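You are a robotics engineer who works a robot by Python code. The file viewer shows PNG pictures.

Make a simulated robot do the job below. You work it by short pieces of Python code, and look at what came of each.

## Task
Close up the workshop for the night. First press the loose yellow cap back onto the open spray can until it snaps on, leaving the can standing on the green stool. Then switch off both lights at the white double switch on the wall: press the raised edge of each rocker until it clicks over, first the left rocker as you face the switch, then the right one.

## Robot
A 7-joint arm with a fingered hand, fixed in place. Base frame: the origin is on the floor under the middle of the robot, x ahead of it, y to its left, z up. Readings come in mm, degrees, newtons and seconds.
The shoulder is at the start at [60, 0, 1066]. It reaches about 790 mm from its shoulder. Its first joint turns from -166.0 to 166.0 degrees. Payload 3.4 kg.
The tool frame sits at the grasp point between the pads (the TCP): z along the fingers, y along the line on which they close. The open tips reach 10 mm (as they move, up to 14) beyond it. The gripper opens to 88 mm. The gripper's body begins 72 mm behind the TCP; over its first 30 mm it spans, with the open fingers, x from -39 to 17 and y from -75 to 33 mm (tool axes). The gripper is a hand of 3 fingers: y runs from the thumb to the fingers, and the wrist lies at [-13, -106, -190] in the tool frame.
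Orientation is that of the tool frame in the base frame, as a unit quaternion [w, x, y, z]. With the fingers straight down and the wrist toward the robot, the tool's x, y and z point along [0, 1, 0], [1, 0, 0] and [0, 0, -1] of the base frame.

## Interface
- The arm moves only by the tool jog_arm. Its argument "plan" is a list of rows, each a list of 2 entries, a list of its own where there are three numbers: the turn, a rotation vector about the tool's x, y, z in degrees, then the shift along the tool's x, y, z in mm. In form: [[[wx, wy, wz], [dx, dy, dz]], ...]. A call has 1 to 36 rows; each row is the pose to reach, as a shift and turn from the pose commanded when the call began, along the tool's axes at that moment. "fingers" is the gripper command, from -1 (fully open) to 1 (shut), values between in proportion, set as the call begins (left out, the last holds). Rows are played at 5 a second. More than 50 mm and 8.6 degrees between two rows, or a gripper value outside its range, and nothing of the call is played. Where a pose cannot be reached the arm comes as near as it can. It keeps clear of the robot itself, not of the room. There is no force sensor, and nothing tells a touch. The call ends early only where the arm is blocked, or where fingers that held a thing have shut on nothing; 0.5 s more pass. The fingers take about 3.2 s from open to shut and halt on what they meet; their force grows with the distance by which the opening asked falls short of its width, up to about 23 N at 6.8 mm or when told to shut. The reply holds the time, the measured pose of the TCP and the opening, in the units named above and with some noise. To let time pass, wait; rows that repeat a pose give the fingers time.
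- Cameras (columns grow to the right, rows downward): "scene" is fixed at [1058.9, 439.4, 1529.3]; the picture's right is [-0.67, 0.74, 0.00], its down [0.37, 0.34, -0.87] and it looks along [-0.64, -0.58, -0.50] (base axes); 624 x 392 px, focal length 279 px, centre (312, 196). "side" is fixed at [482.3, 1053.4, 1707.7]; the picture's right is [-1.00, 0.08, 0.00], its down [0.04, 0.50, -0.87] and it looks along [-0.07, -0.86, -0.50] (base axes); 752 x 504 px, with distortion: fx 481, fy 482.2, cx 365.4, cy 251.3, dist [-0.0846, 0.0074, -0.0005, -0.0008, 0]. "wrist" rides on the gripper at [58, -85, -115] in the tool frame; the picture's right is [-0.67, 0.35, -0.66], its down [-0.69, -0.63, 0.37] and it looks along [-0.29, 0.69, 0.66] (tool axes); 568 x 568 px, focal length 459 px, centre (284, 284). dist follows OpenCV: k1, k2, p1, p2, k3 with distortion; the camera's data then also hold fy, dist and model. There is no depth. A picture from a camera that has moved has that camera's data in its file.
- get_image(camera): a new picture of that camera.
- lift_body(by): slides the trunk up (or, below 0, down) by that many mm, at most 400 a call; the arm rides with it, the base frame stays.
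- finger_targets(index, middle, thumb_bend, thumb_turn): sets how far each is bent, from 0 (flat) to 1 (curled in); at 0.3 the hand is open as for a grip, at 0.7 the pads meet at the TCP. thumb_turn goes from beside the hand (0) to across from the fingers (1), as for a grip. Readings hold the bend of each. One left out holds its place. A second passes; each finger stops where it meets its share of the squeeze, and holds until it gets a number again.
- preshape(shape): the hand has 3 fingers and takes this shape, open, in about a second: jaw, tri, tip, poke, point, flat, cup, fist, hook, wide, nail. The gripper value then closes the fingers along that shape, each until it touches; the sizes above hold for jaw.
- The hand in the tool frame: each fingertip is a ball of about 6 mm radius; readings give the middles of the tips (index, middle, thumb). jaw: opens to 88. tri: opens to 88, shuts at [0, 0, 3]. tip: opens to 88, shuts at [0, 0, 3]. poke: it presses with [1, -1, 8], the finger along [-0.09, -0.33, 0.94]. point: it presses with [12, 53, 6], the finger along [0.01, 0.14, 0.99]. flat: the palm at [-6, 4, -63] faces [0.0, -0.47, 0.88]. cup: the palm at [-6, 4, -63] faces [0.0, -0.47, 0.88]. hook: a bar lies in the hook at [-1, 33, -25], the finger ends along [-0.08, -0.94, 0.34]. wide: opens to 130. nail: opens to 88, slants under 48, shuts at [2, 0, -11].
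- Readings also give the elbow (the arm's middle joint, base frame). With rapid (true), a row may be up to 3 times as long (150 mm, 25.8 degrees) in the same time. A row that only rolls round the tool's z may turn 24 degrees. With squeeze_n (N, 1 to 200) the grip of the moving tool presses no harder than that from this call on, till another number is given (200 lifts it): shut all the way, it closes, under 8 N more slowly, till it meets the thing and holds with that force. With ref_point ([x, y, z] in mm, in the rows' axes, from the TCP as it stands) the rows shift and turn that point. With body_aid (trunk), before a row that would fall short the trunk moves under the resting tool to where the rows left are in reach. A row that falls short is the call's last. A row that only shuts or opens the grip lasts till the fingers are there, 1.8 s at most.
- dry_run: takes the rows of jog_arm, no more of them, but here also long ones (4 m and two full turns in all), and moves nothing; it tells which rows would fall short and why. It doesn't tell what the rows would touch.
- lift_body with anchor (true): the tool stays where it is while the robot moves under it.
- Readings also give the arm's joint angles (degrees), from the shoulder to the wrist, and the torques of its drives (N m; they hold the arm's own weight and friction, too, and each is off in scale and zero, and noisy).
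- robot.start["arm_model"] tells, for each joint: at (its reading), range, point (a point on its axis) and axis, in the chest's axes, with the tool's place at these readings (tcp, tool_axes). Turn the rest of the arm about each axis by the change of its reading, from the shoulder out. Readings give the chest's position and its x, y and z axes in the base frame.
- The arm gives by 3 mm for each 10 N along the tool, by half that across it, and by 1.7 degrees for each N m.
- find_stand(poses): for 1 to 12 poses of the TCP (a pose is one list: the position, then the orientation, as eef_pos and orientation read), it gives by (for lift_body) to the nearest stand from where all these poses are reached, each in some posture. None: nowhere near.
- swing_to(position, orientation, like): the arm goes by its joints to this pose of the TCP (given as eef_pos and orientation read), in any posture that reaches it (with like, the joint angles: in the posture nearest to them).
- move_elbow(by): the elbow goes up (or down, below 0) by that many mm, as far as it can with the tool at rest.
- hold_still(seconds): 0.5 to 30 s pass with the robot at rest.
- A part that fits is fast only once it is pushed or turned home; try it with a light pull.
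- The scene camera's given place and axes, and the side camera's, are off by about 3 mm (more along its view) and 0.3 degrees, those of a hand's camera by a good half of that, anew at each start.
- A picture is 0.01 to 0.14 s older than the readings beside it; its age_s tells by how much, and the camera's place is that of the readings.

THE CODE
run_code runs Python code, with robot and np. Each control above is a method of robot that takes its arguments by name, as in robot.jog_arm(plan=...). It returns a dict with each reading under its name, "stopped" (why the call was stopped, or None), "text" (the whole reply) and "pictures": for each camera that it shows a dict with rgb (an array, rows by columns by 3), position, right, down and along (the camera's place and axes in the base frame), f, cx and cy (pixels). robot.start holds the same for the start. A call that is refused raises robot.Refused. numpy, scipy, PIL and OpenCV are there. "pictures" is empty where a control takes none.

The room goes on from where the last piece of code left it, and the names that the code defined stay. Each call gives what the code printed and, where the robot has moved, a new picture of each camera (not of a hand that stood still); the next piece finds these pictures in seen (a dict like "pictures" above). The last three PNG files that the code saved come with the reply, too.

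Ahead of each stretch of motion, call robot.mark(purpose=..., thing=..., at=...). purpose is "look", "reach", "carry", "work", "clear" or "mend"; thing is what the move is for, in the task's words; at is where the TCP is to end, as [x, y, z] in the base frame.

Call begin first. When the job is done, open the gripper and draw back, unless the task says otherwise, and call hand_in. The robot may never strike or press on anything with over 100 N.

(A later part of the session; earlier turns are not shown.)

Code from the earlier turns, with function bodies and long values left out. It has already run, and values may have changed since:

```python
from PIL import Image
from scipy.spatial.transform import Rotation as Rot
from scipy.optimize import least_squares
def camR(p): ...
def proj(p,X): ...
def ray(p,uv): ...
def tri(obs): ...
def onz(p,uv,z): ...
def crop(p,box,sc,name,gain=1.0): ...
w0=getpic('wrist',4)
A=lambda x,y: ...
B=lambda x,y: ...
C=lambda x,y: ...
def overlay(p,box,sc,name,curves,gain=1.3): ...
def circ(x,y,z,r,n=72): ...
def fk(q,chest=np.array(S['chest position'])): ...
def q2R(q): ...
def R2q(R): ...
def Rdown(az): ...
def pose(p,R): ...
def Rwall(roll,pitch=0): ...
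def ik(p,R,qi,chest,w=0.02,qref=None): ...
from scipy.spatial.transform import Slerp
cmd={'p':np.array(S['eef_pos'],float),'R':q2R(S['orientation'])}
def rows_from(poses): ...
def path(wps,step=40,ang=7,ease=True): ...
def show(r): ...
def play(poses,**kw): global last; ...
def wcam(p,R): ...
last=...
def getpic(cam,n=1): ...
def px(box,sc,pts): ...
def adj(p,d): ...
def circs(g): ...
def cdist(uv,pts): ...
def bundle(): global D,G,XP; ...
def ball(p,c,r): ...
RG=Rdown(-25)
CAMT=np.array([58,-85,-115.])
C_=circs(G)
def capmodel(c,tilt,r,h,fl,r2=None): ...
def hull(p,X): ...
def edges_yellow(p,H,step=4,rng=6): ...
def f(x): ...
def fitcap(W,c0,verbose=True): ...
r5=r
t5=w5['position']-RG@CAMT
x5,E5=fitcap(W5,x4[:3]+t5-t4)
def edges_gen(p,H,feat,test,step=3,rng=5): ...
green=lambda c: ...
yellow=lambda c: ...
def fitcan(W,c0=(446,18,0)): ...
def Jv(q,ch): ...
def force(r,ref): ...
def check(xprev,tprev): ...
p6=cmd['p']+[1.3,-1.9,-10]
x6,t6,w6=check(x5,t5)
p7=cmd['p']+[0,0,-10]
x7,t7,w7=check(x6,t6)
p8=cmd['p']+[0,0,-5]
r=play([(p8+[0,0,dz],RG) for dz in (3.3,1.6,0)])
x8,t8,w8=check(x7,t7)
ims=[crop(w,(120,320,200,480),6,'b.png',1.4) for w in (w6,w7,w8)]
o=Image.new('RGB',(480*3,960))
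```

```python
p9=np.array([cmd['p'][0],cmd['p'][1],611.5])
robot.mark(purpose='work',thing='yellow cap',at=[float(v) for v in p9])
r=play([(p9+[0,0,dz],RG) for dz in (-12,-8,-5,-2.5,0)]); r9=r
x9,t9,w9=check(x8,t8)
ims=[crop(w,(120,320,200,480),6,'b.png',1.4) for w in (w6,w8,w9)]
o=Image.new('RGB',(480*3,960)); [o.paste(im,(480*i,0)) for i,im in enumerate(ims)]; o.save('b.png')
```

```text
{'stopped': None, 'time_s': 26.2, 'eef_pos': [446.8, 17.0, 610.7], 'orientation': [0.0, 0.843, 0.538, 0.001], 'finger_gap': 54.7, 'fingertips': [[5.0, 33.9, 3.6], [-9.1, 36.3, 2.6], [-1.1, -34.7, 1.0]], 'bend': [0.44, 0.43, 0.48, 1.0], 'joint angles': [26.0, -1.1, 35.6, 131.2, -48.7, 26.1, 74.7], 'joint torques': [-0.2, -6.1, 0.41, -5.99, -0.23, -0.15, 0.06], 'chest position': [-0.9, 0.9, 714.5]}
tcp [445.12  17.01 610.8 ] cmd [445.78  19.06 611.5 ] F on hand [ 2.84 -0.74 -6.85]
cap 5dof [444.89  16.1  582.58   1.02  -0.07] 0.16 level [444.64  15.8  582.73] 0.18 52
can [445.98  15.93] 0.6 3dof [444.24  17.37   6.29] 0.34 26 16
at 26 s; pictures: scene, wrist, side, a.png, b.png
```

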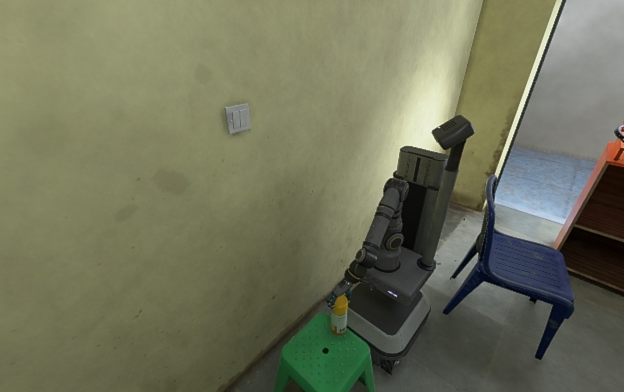

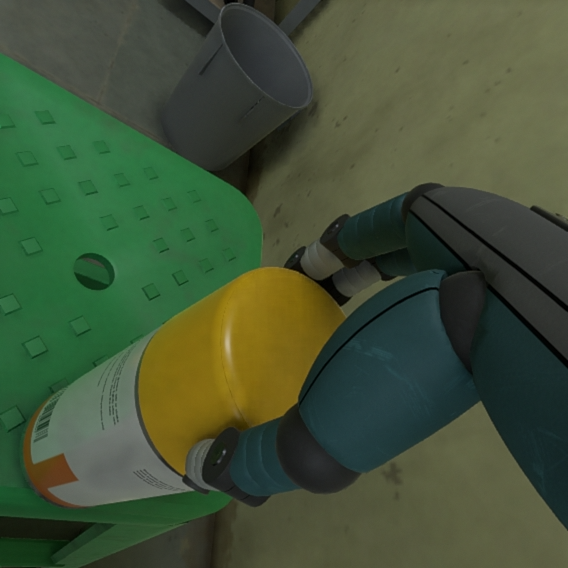

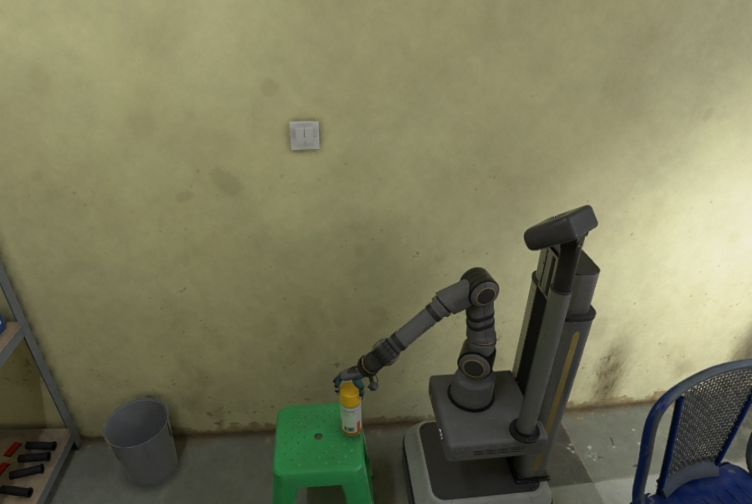

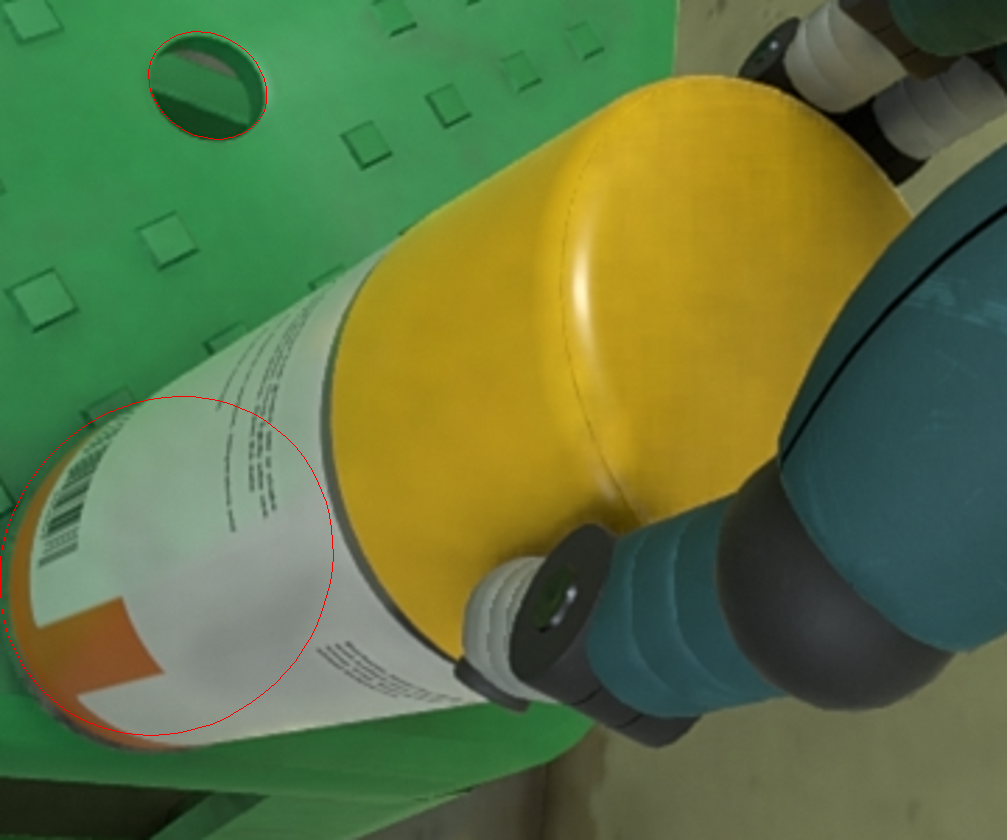

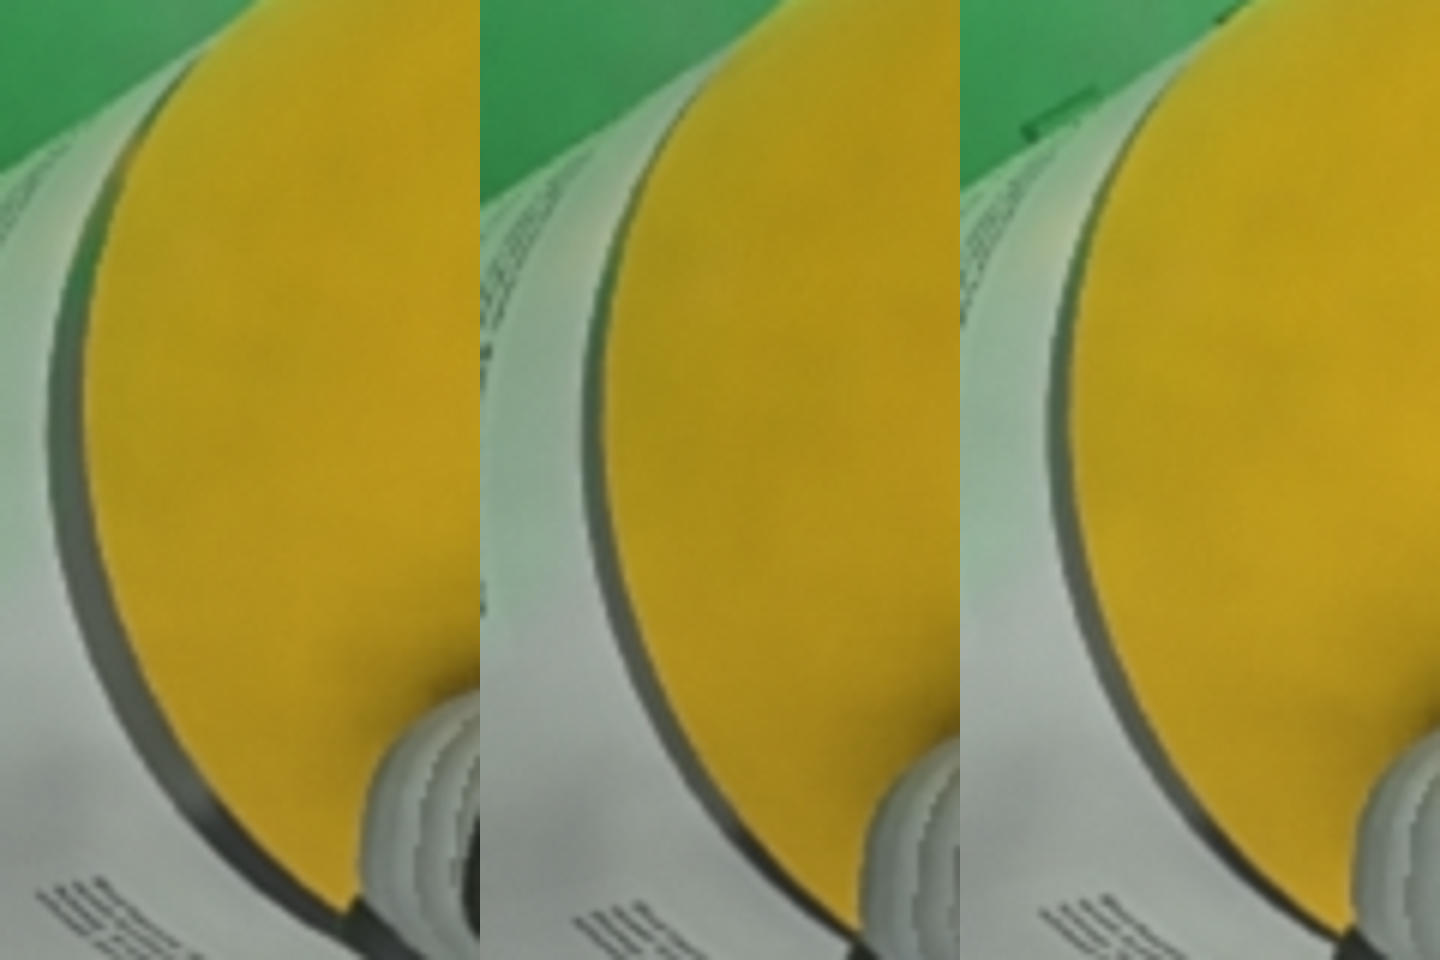

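```python
p10=np.array([cmd['p'][0],cmd['p'][1],605.0])
robot.mark(purpose='carry',thing='spray can',at=[float(v) for v in p10])
r=play([(p10+[0,0,dz],RG) for dz in (4,2,0)]); F=force(r,r5); print(F)
p11=p10+[0,0,75]
robot.mark(purpose='clear',thing='spray can',at=[float(v) for v in p11])
r=play([(p10,RG)],fingers=-1)
if r['finger_gap']>80:
    r=play(path([(p11,RG)],step=20))
w11=getpic('wrist',3); W11=adj(w11,D['wrist'])
fitcap(W11,(446,17.5,578.5)); fitcan(W11)
overlay(W11,(0,300,260,568),3.8,'a.png',[(circ(*C_[k]),'red') for k in ('bot','hole')])
sd11=getpic('side',6); crop(sd11,(315,365,395,445),12,'b.png',1.4)
```

```text
{'stopped': None, 'time_s': 27.1, 'eef_pos': [446.7, 17.7, 606.8], 'orientation': [0.001, 0.843, 0.537, 0.001], 'finger_gap': 54.9, 'fingertips': [[5.0, 33.9, 3.6], [-9.1, 36.3, 2.6], [-1.1, -34.7, 1.0]], 'bend': [0.44, 0.43, 0.48, 1.0], 'joint angles': [25.9, -0.2, 35.8, 131.4, -51.3, 25.9, 77.4], 'joint torques': [0.47, -1.7, -0.03, -2.1, -0.11, 0.21, 0.06], 'chest position': [-0.3, -0.5, 714.6]}
[-0.32  0.64  7.14]
{'stopped': None, 'time_s': 28.4, 'eef_pos': [445.9, 16.1, 603.4], 'orientation': [0.0, 0.843, 0.538, 0.0], 'finger_gap': 87.9, 'fingertips': [[5.7, 48.2, 1.8], [-9.2, 50.6, 3.2], [0.0, -51.0, 1.2]], 'bend': [0.3, 0.3, 0.3, 0.97], 'joint angles': [25.9, 0.2, 35.7, 131.6, -52.4, 25.7, 78.3], 'joint torques': [0.07, -4.88, 0.39, -4.55, -0.19, -0.1, 0.08], 'chest position': [0.2, -0.6, 714.4]}
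{'stopped': None, 'time_s': 30.6, 'eef_pos': [445.5, 18.8, 677.5], 'orientation': [0.0, 0.843, 0.538, 0.0], 'finger_gap': 87.9, 'fingertips': [[4.8, 49.0, 2.2], [-9.2, 50.6, 3.2], [0.0, -51.0, 1.2]], 'bend': [0.3, 0.3, 0.3, 0.97], 'joint angles': [22.8, -9.6, 30.6, 125.0, -26.5, 34.5, 51.9], 'joint torques': [0.51, -3.6, -0.31, -5.43, -0.22, -0.34, 0.04], 'chest position': [0.1, -0.6, 714.4]}
cap 5dof [443.92  17.61 578.99   0.81   1.12] 0.24 level [444.16  17.67 579.5 ] 0.16 61
can [444.28  17.37] 0.19 3dof [444.32  17.31  -0.27] 0.18 43 57
at 31 s; pictures: scene, wrist, side, a.png, b.png
```

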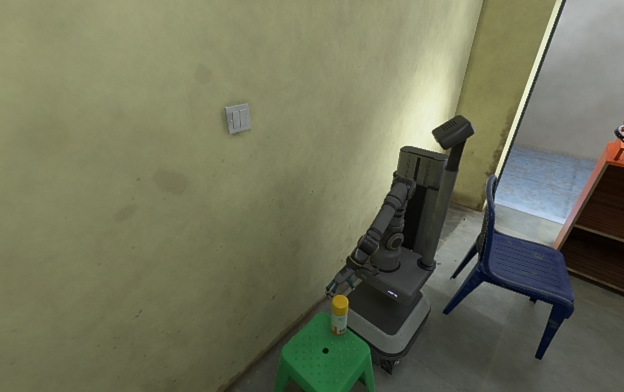

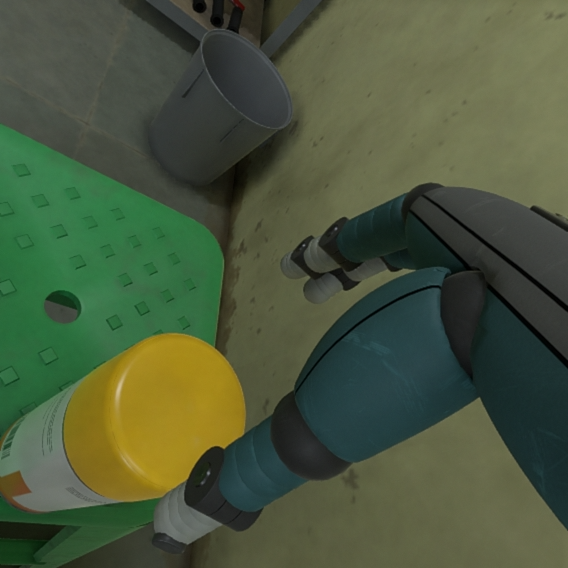

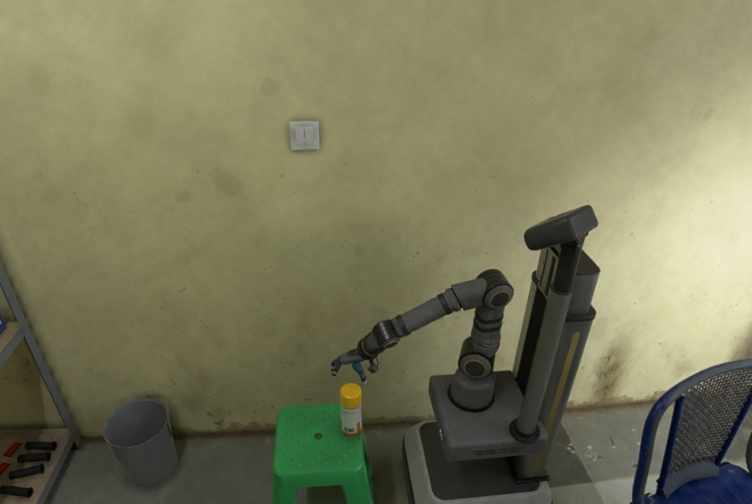

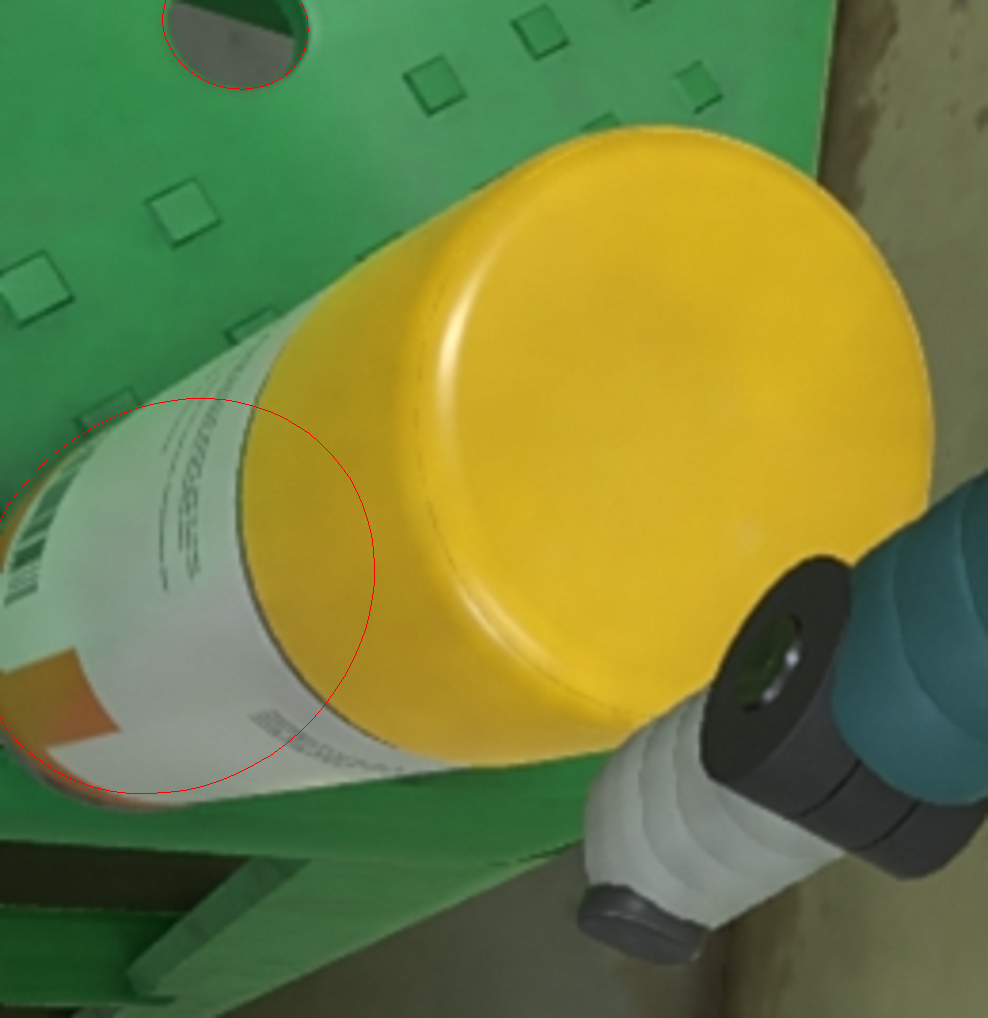

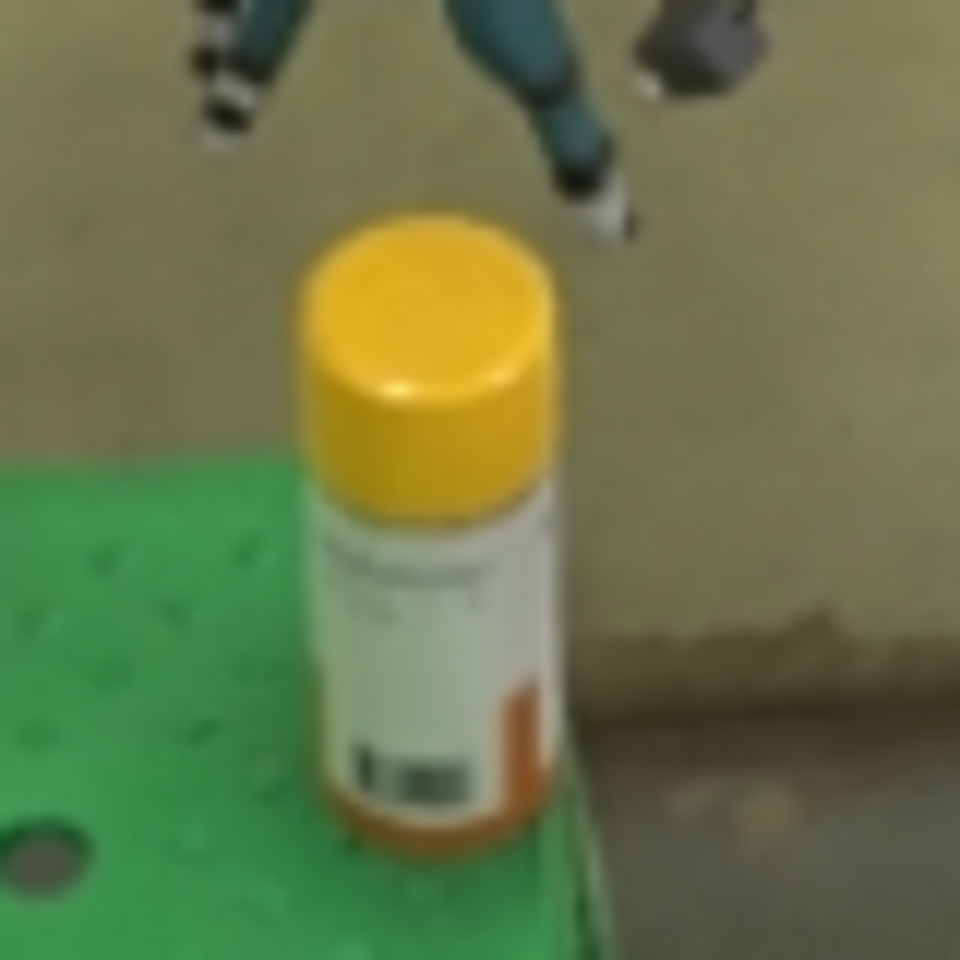

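```python
RW=Rwall(25)
pre=np.array([563,-285,1312.])
robot.mark(purpose='reach',thing='left rocker',at=[float(v) for v in pre])
r=robot.lift_body(by=350); show(r); e1=np.array(r['eef_pos'])
r=robot.preshape(shape='poke'); show(r); last=r; print(r['text'])
cmd['p']=(e1+np.array(r['eef_pos']))/2
pp=path([((555,-205,1295),Slerp([0,1],Rot.from_matrix([RG,RW]))(0.88).as_matrix()),(pre,RW)],step=36,ang=6.5)
print(len(pp)); print(robot.dry_run(plan=rows_from(pp))['text'])
q=np.array(r['joint angles']); ch=np.array(r['chest position'])
for p,R in pp:
    q,e=ik(p,R,q,ch); print(p,q,round(e,1),fk(q,ch)[2][3].round())
```

```text
{'stopped': None, 'time_s': 35.2, 'eef_pos': [446.1, 18.9, 1026.3], 'orientation': [0.0, 0.842, 0.539, 0.0], 'finger_gap': 87.9, 'fingertips': [[4.8, 49.0, 2.2], [-9.2, 50.6, 3.2], [0.0, -51.0, 1.2]], 'bend': [0.3, 0.3, 0.3, 0.97], 'joint angles': [25.9, -9.7, 33.6, 125.2, -25.8, 34.0, 51.6], 'joint torques': [0.47, -4.26, -0.28, -5.44, -0.11, -0.19, 0.05], 'chest position': [0.5, 1.3, 1065.1]}
{'stopped': None, 'time_s': 36.8, 'eef_pos': [445.1, 18.0, 1026.8], 'orientation': [0.0, 0.843, 0.538, 0.0], 'finger_gap': 0.3, 'fingertips': [[2.3, 2.6, 3.2], [-7.7, -3.3, -35.2], [9.0, 2.0, -31.4]], 'bend': [0.71, 0.89, 1.0, 0.93], 'joint angles': [25.9, -9.8, 33.5, 125.1, -25.7, 34.1, 51.4], 'joint torques': [0.14, -3.95, -0.28, -5.16, -0.18, -0.18, 0.04], 'chest position': [0.5, 1.3, 1065.0]}
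time_s: 36.8
eef_pos: [445.1, 18.0, 1026.8]
orientation: [0.0, 0.843, 0.538, 0.0]
finger_gap: 0.3
shape: poke
bend: [0.71, 0.89, 1.0, 0.93]
fingertips: [[2.3, 2.6, 3.2], [-7.7, -3.3, -35.2], [9.0, 2.0, -31.4]]
joint angles: [25.9, -9.8, 33.5, 125.1, -25.7, 34.1, 51.4]
joint torques: [0.14, -3.95, -0.28, -5.16, -0.18, -0.18, 0.04]
elbow: [54.8, 22.8, 1328.5]
trunk travel left (down, up): [-539.0, 51.0]
chest position: [0.5, 1.3, 1065.0]
chest axes: [[1.0, 0.0, 0.0006], [0.0, 1.0, -0.0006], [-0.0006, 0.0006, 1.0]]
18
every row is in reach
fingertips at the last pose, as now bent (base frame): [[567.0, -288.0, 1313.0], [557.0, -250.0, 1319.0], [569.0, -253.0, 1306.0]]
[ 448.82   17.34 1034.68] [ 26.02 -10.2   34.12 124.08 -26.98  35.9   51.82] 0.0 [  54.   26. 1327.]
[ 455.13   14.54 1050.6 ] [ 26.37  -9.52  35.52 120.77 -30.16  39.77  52.64] 0.0 [  57.   26. 1327.]
[ 464.26    9.01 1073.6 ] [ 26.68  -8.08  37.26 115.95 -34.92  45.23  53.21] 0.0 [  62.   24. 1327.]
[ 475.8    -0.76 1102.63] [ 26.72  -5.64  39.01 109.94 -41.31  51.82  52.97] 0.0 [  72.   20. 1327.]
[ 486.81  -13.23 1130.2 ] [ 26.4   -2.88  40.19 104.44 -47.87  57.59  51.78] 0.0 [  83.   15. 1327.]
[ 497.09  -28.04 1155.88] [ 25.85  -0.16  40.78  99.69 -54.41  62.29  49.86] 0.0 [  94.   10. 1326.]
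[ 506.67  -44.96 1179.66] [ 25.26   2.32  40.81  95.76 -60.87  65.75  47.44] 0.0 [ 104.    6. 1324.]
[ 515.54  -63.74 1201.56] [ 24.82   4.42  40.36  92.71 -67.21  67.9   44.81] 0.0 [ 113.    2. 1323.]
[ 523.72  -84.15 1221.58] [ 24.67   6.12  39.51  90.53 -73.42  68.78  42.3 ] 0.0 [ 120.   -2. 1321.]
[ 531.22 -105.96 1239.74] [ 24.86   7.46  38.33  89.17 -79.6   68.52  40.19] 0.0 [ 126.   -5. 1320.]
[ 538.04 -128.91 1256.05] [ 25.41   8.54  36.87  88.52 -85.86  67.35  38.76] 0.0 [ 130.   -8. 1319.]
[ 544.19 -152.77 1270.51] [ 26.27   9.49  35.17  88.43 -92.4   65.52  38.21] 0.0 [ 134.  -12. 1317.]
[ 549.68 -177.31 1283.14] [ 27.37  10.44  33.25  88.7  -99.42  63.36  38.67] 0.0 [ 137.  -17. 1316.]
[ 554.52 -202.29 1293.94] [  28.66   11.56   31.15   89.13 -107.1    61.19   40.22] 0.0 [ 141.  -22. 1314.]
[ 558.51 -231.22 1302.65] [  30.56   12.91   28.95   88.64 -113.62   58.27   42.07] 0.0 [ 145.  -29. 1312.]
[ 560.95 -257.6  1307.84] [  32.4    14.32   27.05   87.87 -119.09   55.71   44.28] 0.0 [ 149.  -36. 1310.]
[ 562.35 -275.92 1310.72] [  33.65   15.52   25.76   87.11 -123.05   54.11   46.12] 0.0 [ 153.  -41. 1308.]
[ 563. -285. 1312.] [  34.26   16.18   25.13   86.66 -125.11   53.39   47.11] 0.0 [ 155.  -44. 1307.]
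at 37 s; pictures: scene, wrist, side
```

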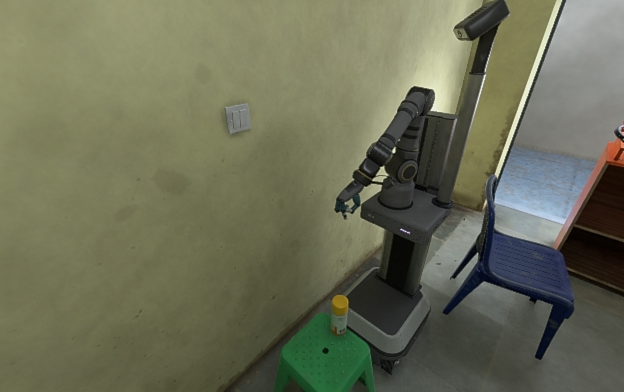

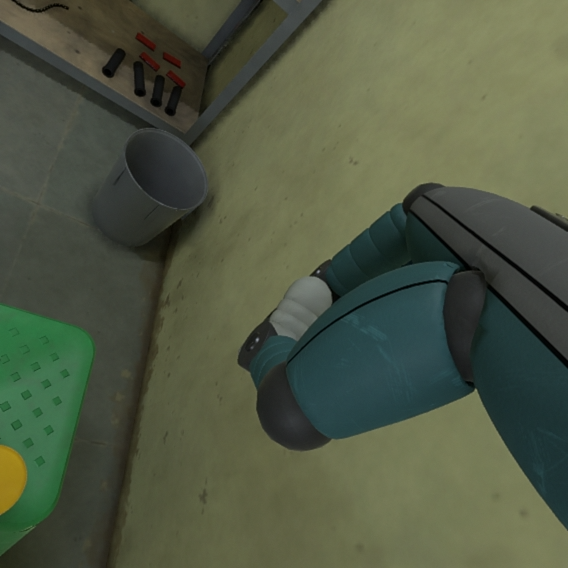

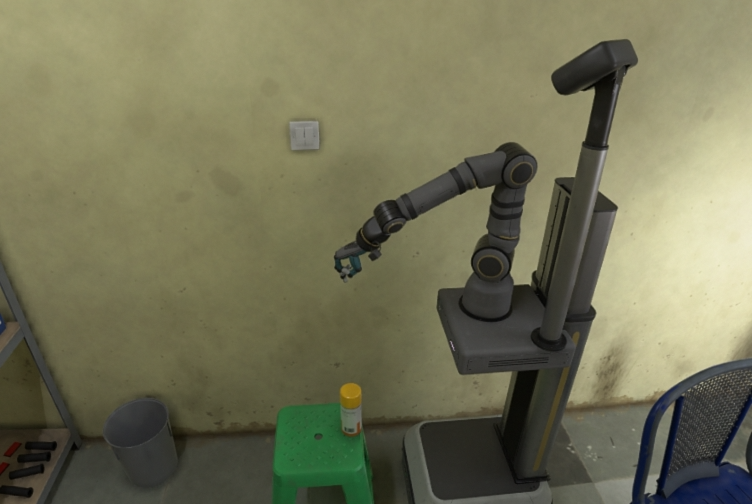

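```python
pre=np.array([560,-285,1313.])
robot.mark(purpose='reach',thing='left rocker',at=[float(v) for v in pre])
pp=path([((552,-205,1296),Slerp([0,1],Rot.from_matrix([RG,RW]))(0.88).as_matrix()),(pre,RW)],step=36,ang=6.5)
r=play(pp); r12=r
w12=getpic('wrist',4); sc12=getpic('scene',6); sd12=getpic('side',6); W12=adj(w12,D['wrist'])
print(w12['position']-RW@CAMT)
sw=[(np.array([XP[k] for k in('TL','TR','BR','BL','TL')]),'red'),(np.array([XP[k] for k in('rockTL','rockTR','rockBR')]),'red')]
overlay(W12,(0,260,308,568),3.3,'a.png',sw)
crop(w12,(0,260,308,568),3.3,'b.png',1.5)
crop(sc12,(215,90,295,150),13,'c.png',1.3)
```

```text
{'stopped': None, 'time_s': 41.1, 'eef_pos': [560.2, -287.1, 1314.8], 'orientation': [0.597, 0.596, 0.381, -0.38], 'finger_gap': 0.3, 'fingertips': [[2.5, 0.7, 2.5], [-8.3, -2.8, -38.6], [4.6, -2.8, -34.1]], 'bend': [0.71, 0.93, 1.0, 1.0], 'joint angles': [32.3, 15.6, 22.2, 86.7, -124.6, 52.2, 47.4], 'joint torques': [0.07, -8.98, 1.01, -5.45, -0.49, 0.38, 0.08], 'chest position': [0.8, 0.9, 1065.0]}
[ 558.72 -286.5  1314.29]
at 41 s; pictures: scene, wrist, side, a.png, b.png, c.png
```

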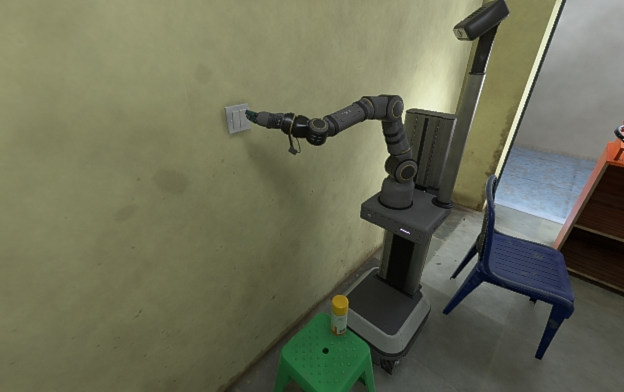

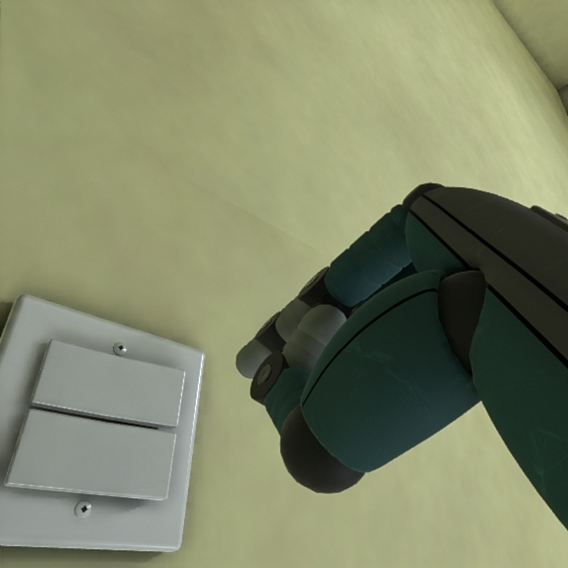

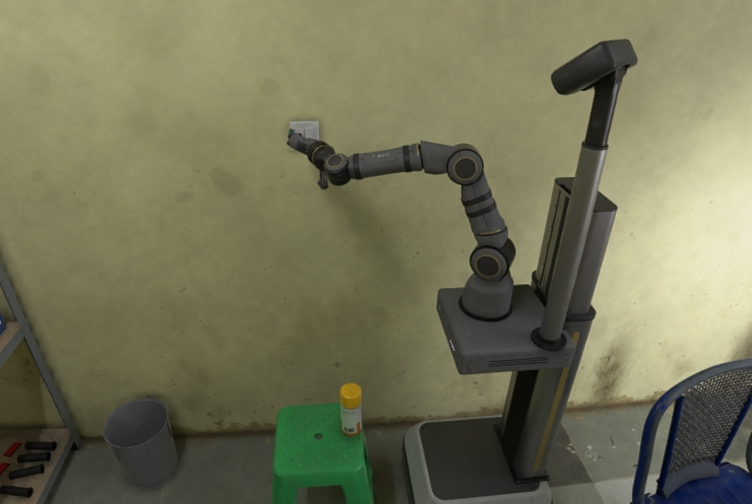

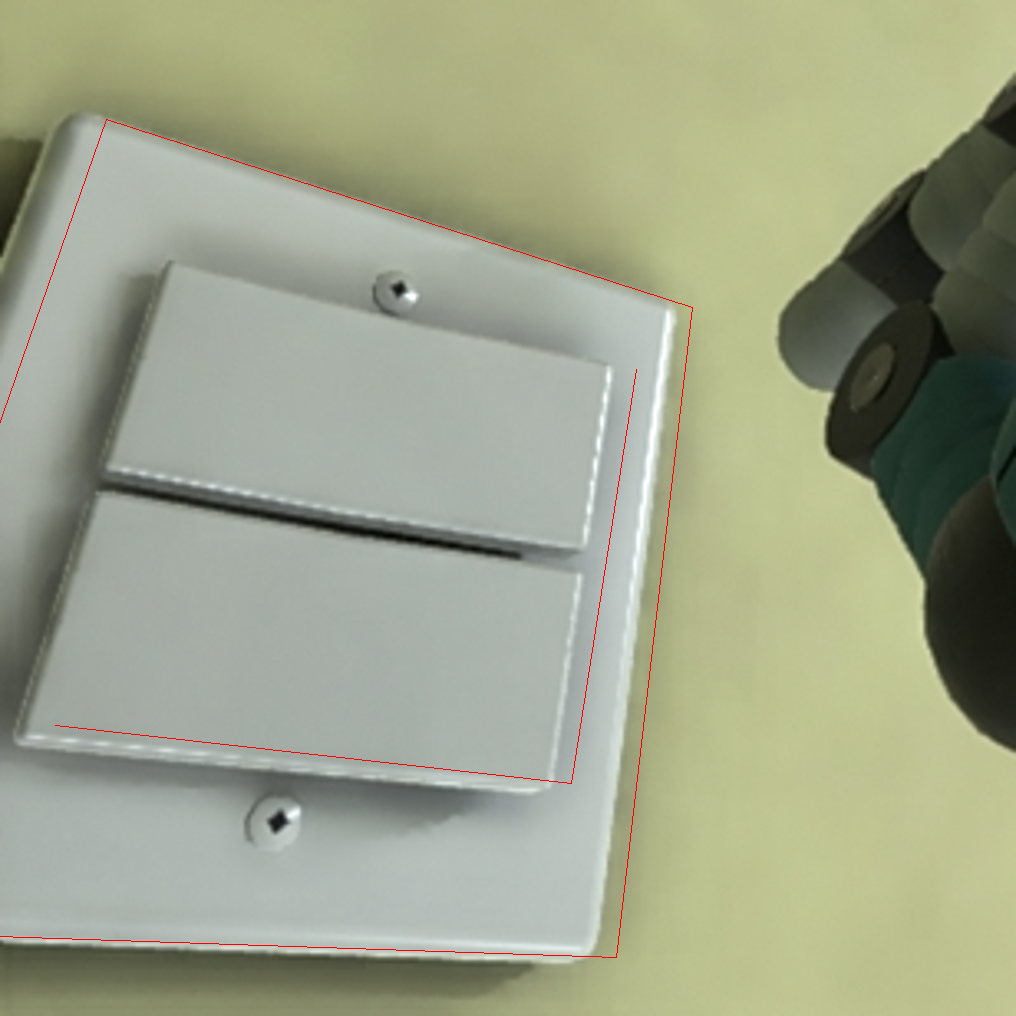

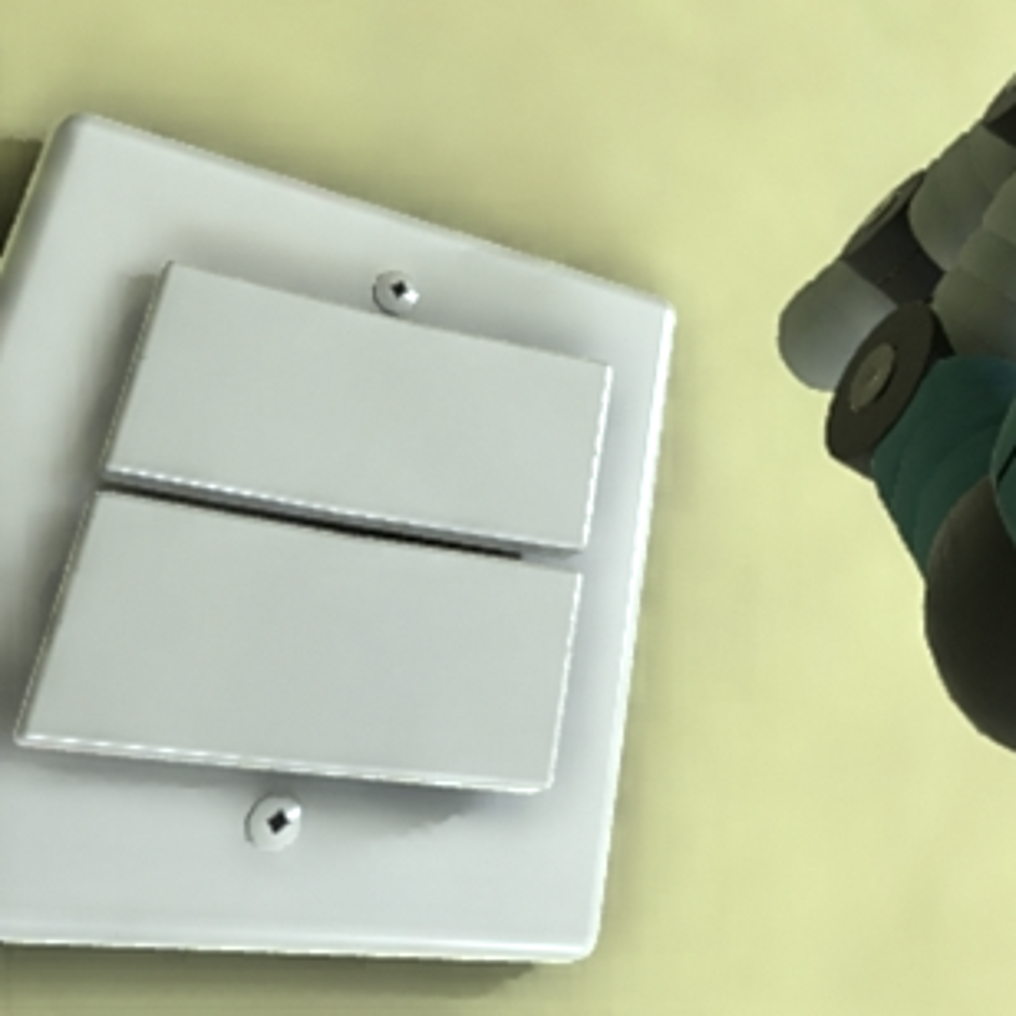

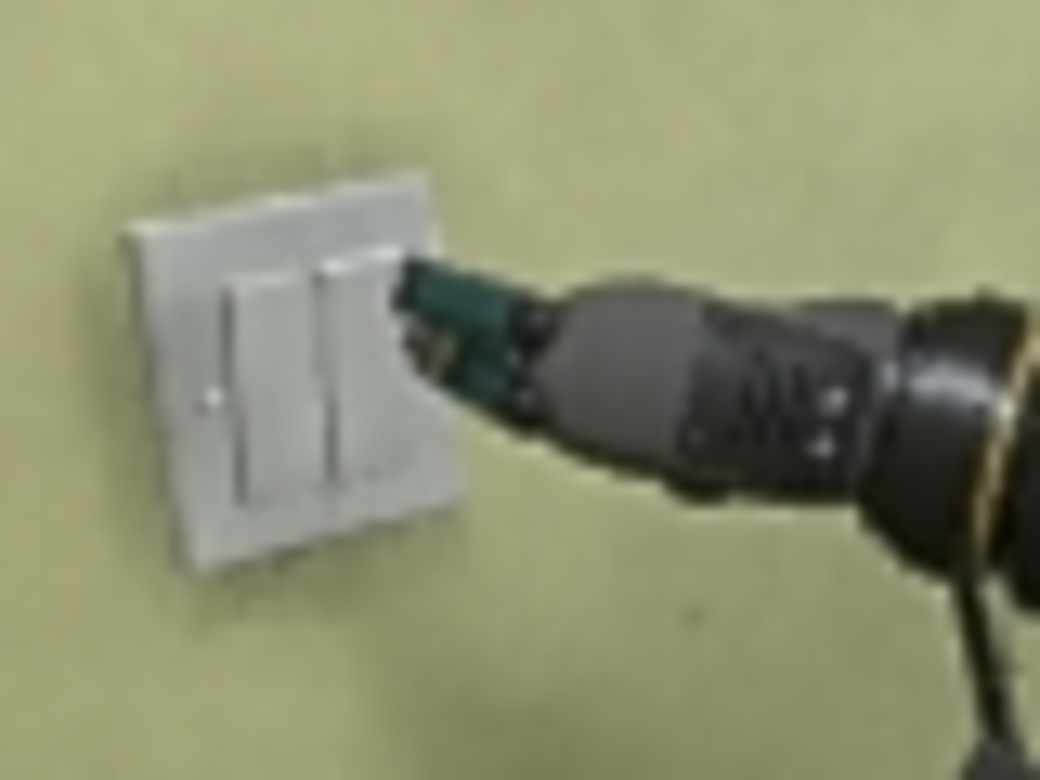

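```python
W0=adj(w0,D['wrist']); E_=lambda x,y:(x/3.3,260+y/3.3)
cor={'L top outer':((620,178),(612,366)),'L top inner':((596,262),(585,546)),'R top inner':((592,270),(583,573)),'R top outer':((565,357),(552,785)),'R bot outer':((232,635),(20,737)),'R screw':((415,566),(277,822))}
for k,(a,b) in cor.items(): print(k,tri([(W0,C(*a)),(W12,E_(*b))]))
# shape fit in the close picture alone
def rock(x,side,ang):
    cx,cy,cz,w,h,gp=x; s=1 if side=='L' else -1; a=np.radians(ang)
    return np.array([[cx+s*u,cy+v*np.sin(a),cz+v*np.cos(a)] for u,v in ((w,h),(gp,h),(gp,-h),(w,-h))])
oL=np.array([E_(*q) for q in ((612,366),(585,546),(107,467),(171,261))]); oR=np.array([E_(*q) for q in ((552,785),(583,573),(99,491),(20,737))])
def f(x):
    L=rock(x[:6],'L',x[6]);R=rock(x[:6],'R',x[7])
    return np.concatenate([(proj(W12,L)-oL).ravel(),(proj(W12,R)-oR).ravel(),(proj(W0,[L[0],R[0],R[3]])-np.array([C(620,178),C(565,357),C(232,635)])).ravel()*.5])
s=least_squares(f,[550,-350,1292,25,27,1,6,6]); print(s.x,s.fun); RK=s.x
tip=np.array(r12['eef_pos'])+RW@np.array(r12['fingertips'][0]); print(tip, proj(W12,tip), E_(830,338))
```

```text
L top outer (array([ 576.14, -346.83, 1318.54]), [array([-0.52,  1.4 ]), array([ 3.1 , -1.01])])
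L top inner (array([ 552.53, -347.36, 1318.44]), [array([-0.47,  1.13]), array([ 2.64, -0.96])])
R top inner (array([ 549.23, -347.02, 1318.59]), [array([-0.51,  1.2 ]), array([ 2.82, -1.04])])
R top outer (array([ 525.26, -347.13, 1318.6 ]), [array([-0.57,  1.19]), array([ 2.96, -1.25])])
R bot outer (array([ 525.24, -353.68, 1263.9 ]), [array([-0.94,  1.23]), array([ 5.26, -2.08])])
R screw (array([ 519.68, -356.93, 1291.38]), [array([-0.55,  0.86]), array([ 2.77, -1.22])])
[ 550.27 -351.02 1290.23   25.57   27.62    1.44    7.09    7.18] [ 0.33 -0.44  0.36  0.79 -0.11 -0.37  0.04 -0.04 -0.08  0.16 -0.04 -0.24
 -0.25  0.45  0.51 -0.47 -0.43  1.32 -0.63  1.19 -0.7   1.3 ]
[ 561.89 -289.6  1312.83] [[255.86 363.54]] (251.51515151515153, 362.42424242424244)
at 41 s; pictures: none, as the robot has not moved
```

```python
pL=np.array([562.8,-345.7,1311.7])
robot.mark(purpose='work',thing='left rocker',at=[float(v) for v in pL])
pp=[(pL+[-2.2,52,1],RW),(pL+[-1,38,.5],RW)]+[(pL+[0,dy,0],RW) for dy in (24,14,8,5,2.5,0)]
r=play(pp); r13=r; print(force(r,r12))
w13=getpic('wrist',4); W13=adj(w13,D['wrist']); print(w13['position']-RW@CAMT)
cl=lambda X:np.vstack([X,X[:1]])
def swv(W,name,box=(40,250,340,568),gain=1.5):
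    overlay(W,box,3.2,name,[(cl(rock(RK[:6],s,a)),c) for s in 'LR' for a,c in ((7.1,'red'),(-7.1,'blue'))],gain)
swv(W13,'a.png'); crop(w13,(40,250,340,568),3.2,'b.png',1.5)
```

```text
{'stopped': None, 'time_s': 43.0, 'eef_pos': [564.5, -344.5, 1312.5], 'orientation': [0.597, 0.595, 0.382, -0.38], 'finger_gap': 0.3, 'fingertips': [[2.5, 0.7, 2.5], [-8.3, -2.8, -38.6], [4.6, -2.8, -34.1]], 'bend': [0.71, 0.93, 1.0, 1.0], 'joint angles': [38.5, 20.9, 22.6, 80.2, -129.2, 45.9, 49.6], 'joint torques': [1.55, -9.99, 0.16, -5.31, -0.43, 0.44, 0.09], 'chest position': [-0.7, -0.4, 1064.8]}
[ 4.06 -0.39  0.16]
[ 563.32 -345.2  1312.59]
at 43 s; pictures: scene, wrist, side, a.png, b.png
```

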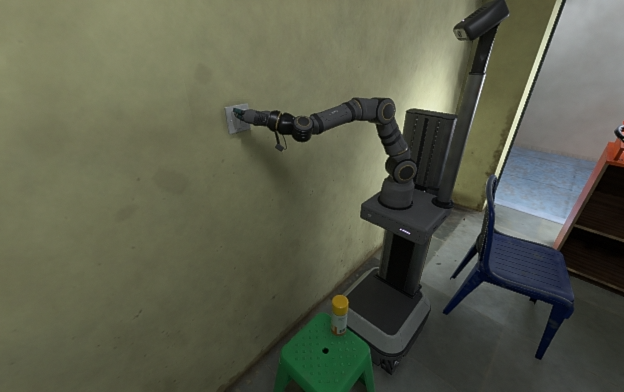

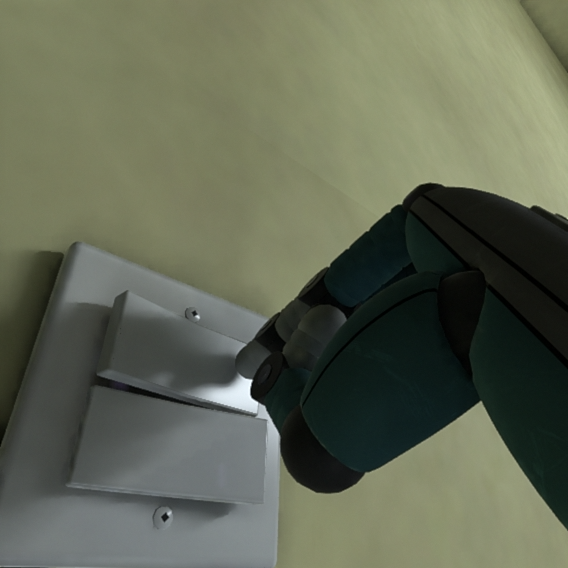

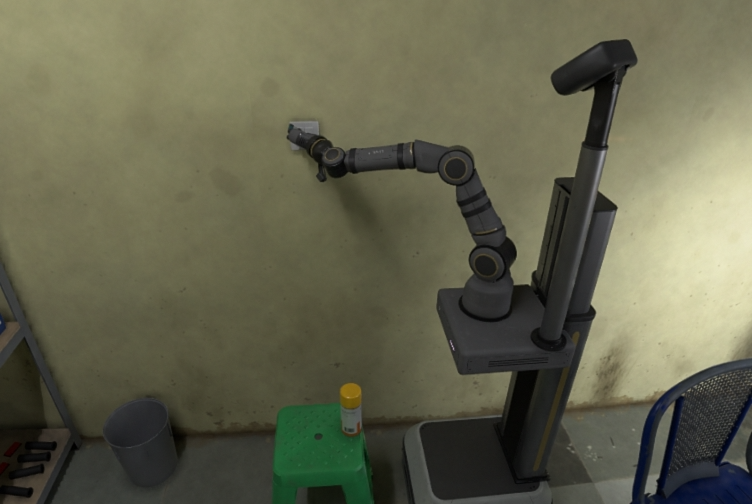

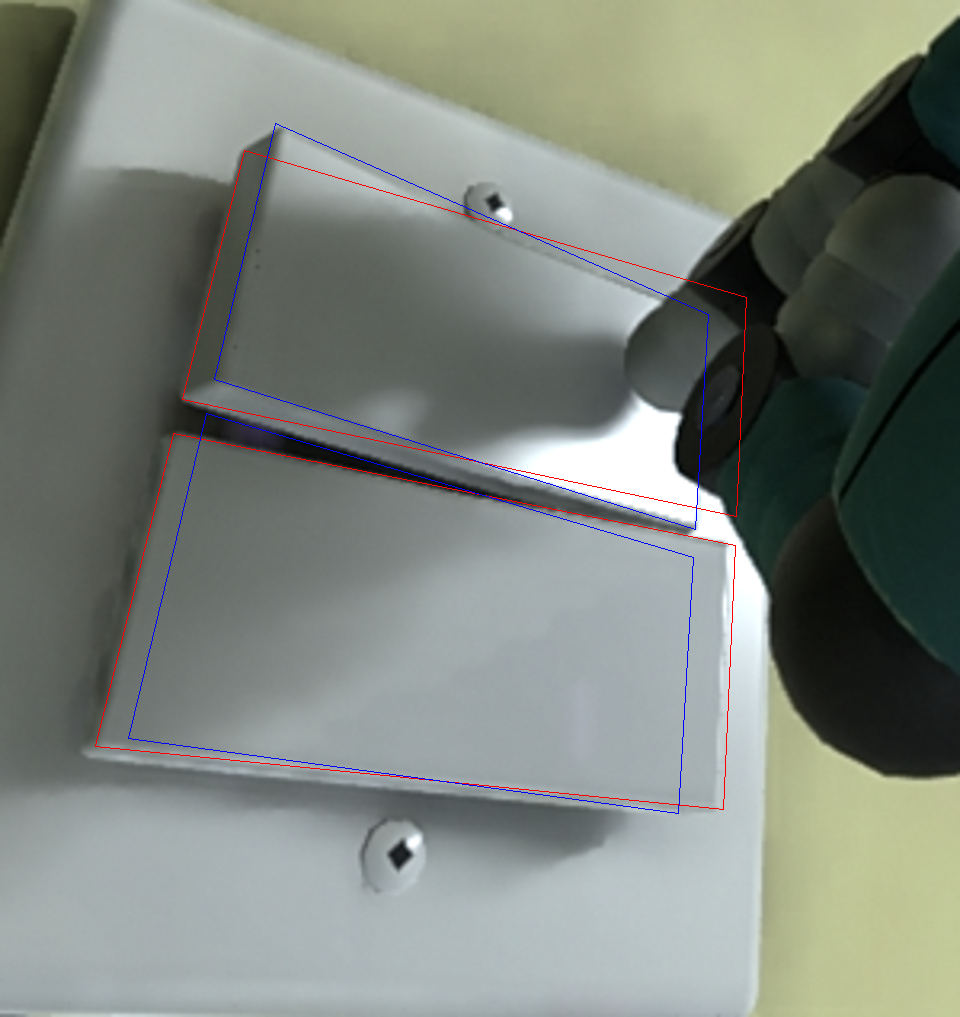

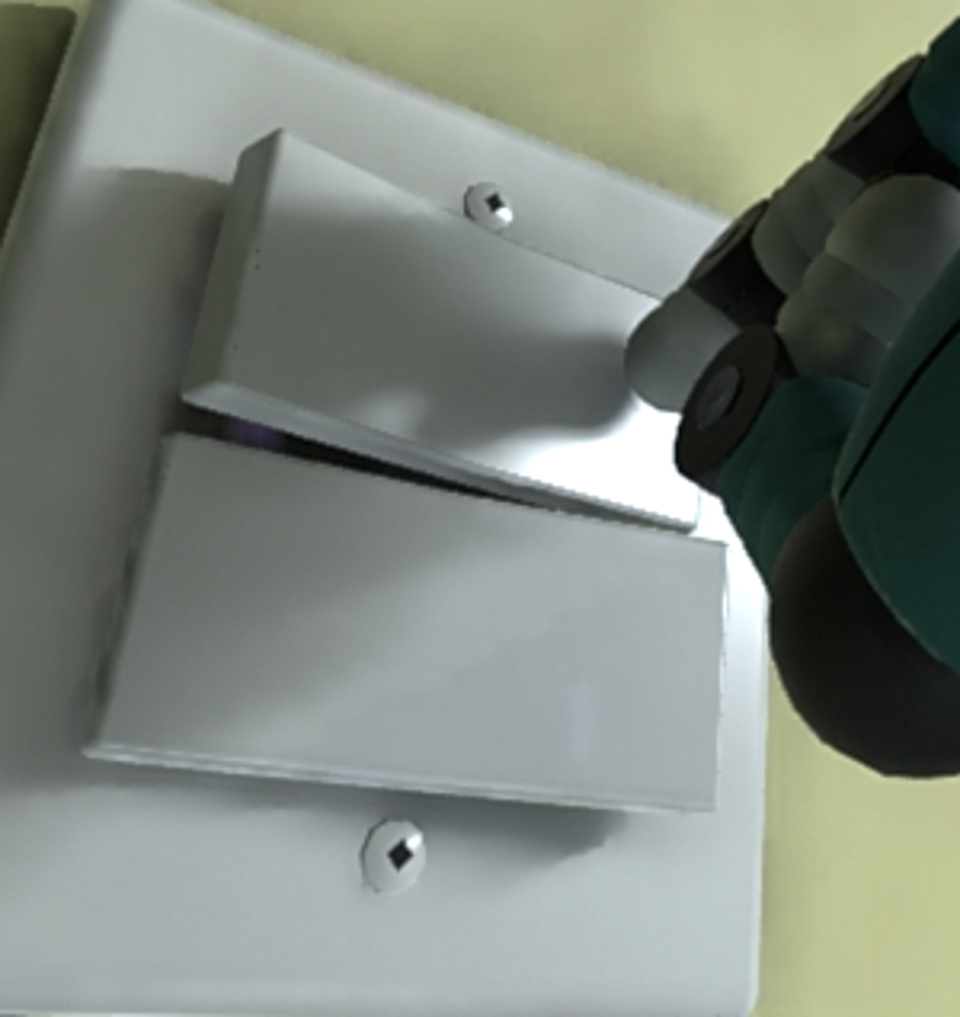

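```python
pR=pL+[-27.5,0,-0.5]
robot.mark(purpose='work',thing='right rocker',at=[float(v) for v in pR])
pp=[(pL+[0,9,0],RW),(pL+[-3,18,0],RW),(pL+[-14,23,0],RW),(pR+[3,20,0],RW)]+[(pR+[0,dy,0],RW) for dy in (14,8,5,2.5,0)]
r=play(pp); r14=r; print(force(r,r12))
w14=getpic('wrist',4); W14=adj(w14,D['wrist']); print(w14['position']-RW@CAMT)
swv(W14,'a.png',(40,170,340,490),1.8)
```

```text
{'stopped': None, 'time_s': 45.3, 'eef_pos': [537.4, -345.7, 1313.1], 'orientation': [0.597, 0.595, 0.382, -0.38], 'finger_gap': 0.3, 'fingertips': [[1.8, -0.4, 3.1], [-8.3, -2.8, -38.6], [4.6, -2.8, -34.1]], 'bend': [0.71, 0.93, 1.0, 1.0], 'joint angles': [40.6, 14.5, 21.3, 88.1, -130.4, 44.7, 54.4], 'joint torques': [1.29, -9.16, 0.08, -5.88, -0.38, 0.6, 0.04], 'chest position': [-0.7, -0.3, 1064.8]}
[ 0.42  2.12 -0.71]
[ 536.12 -345.7  1312.39]
at 45 s; pictures: scene, wrist, side, a.png
```

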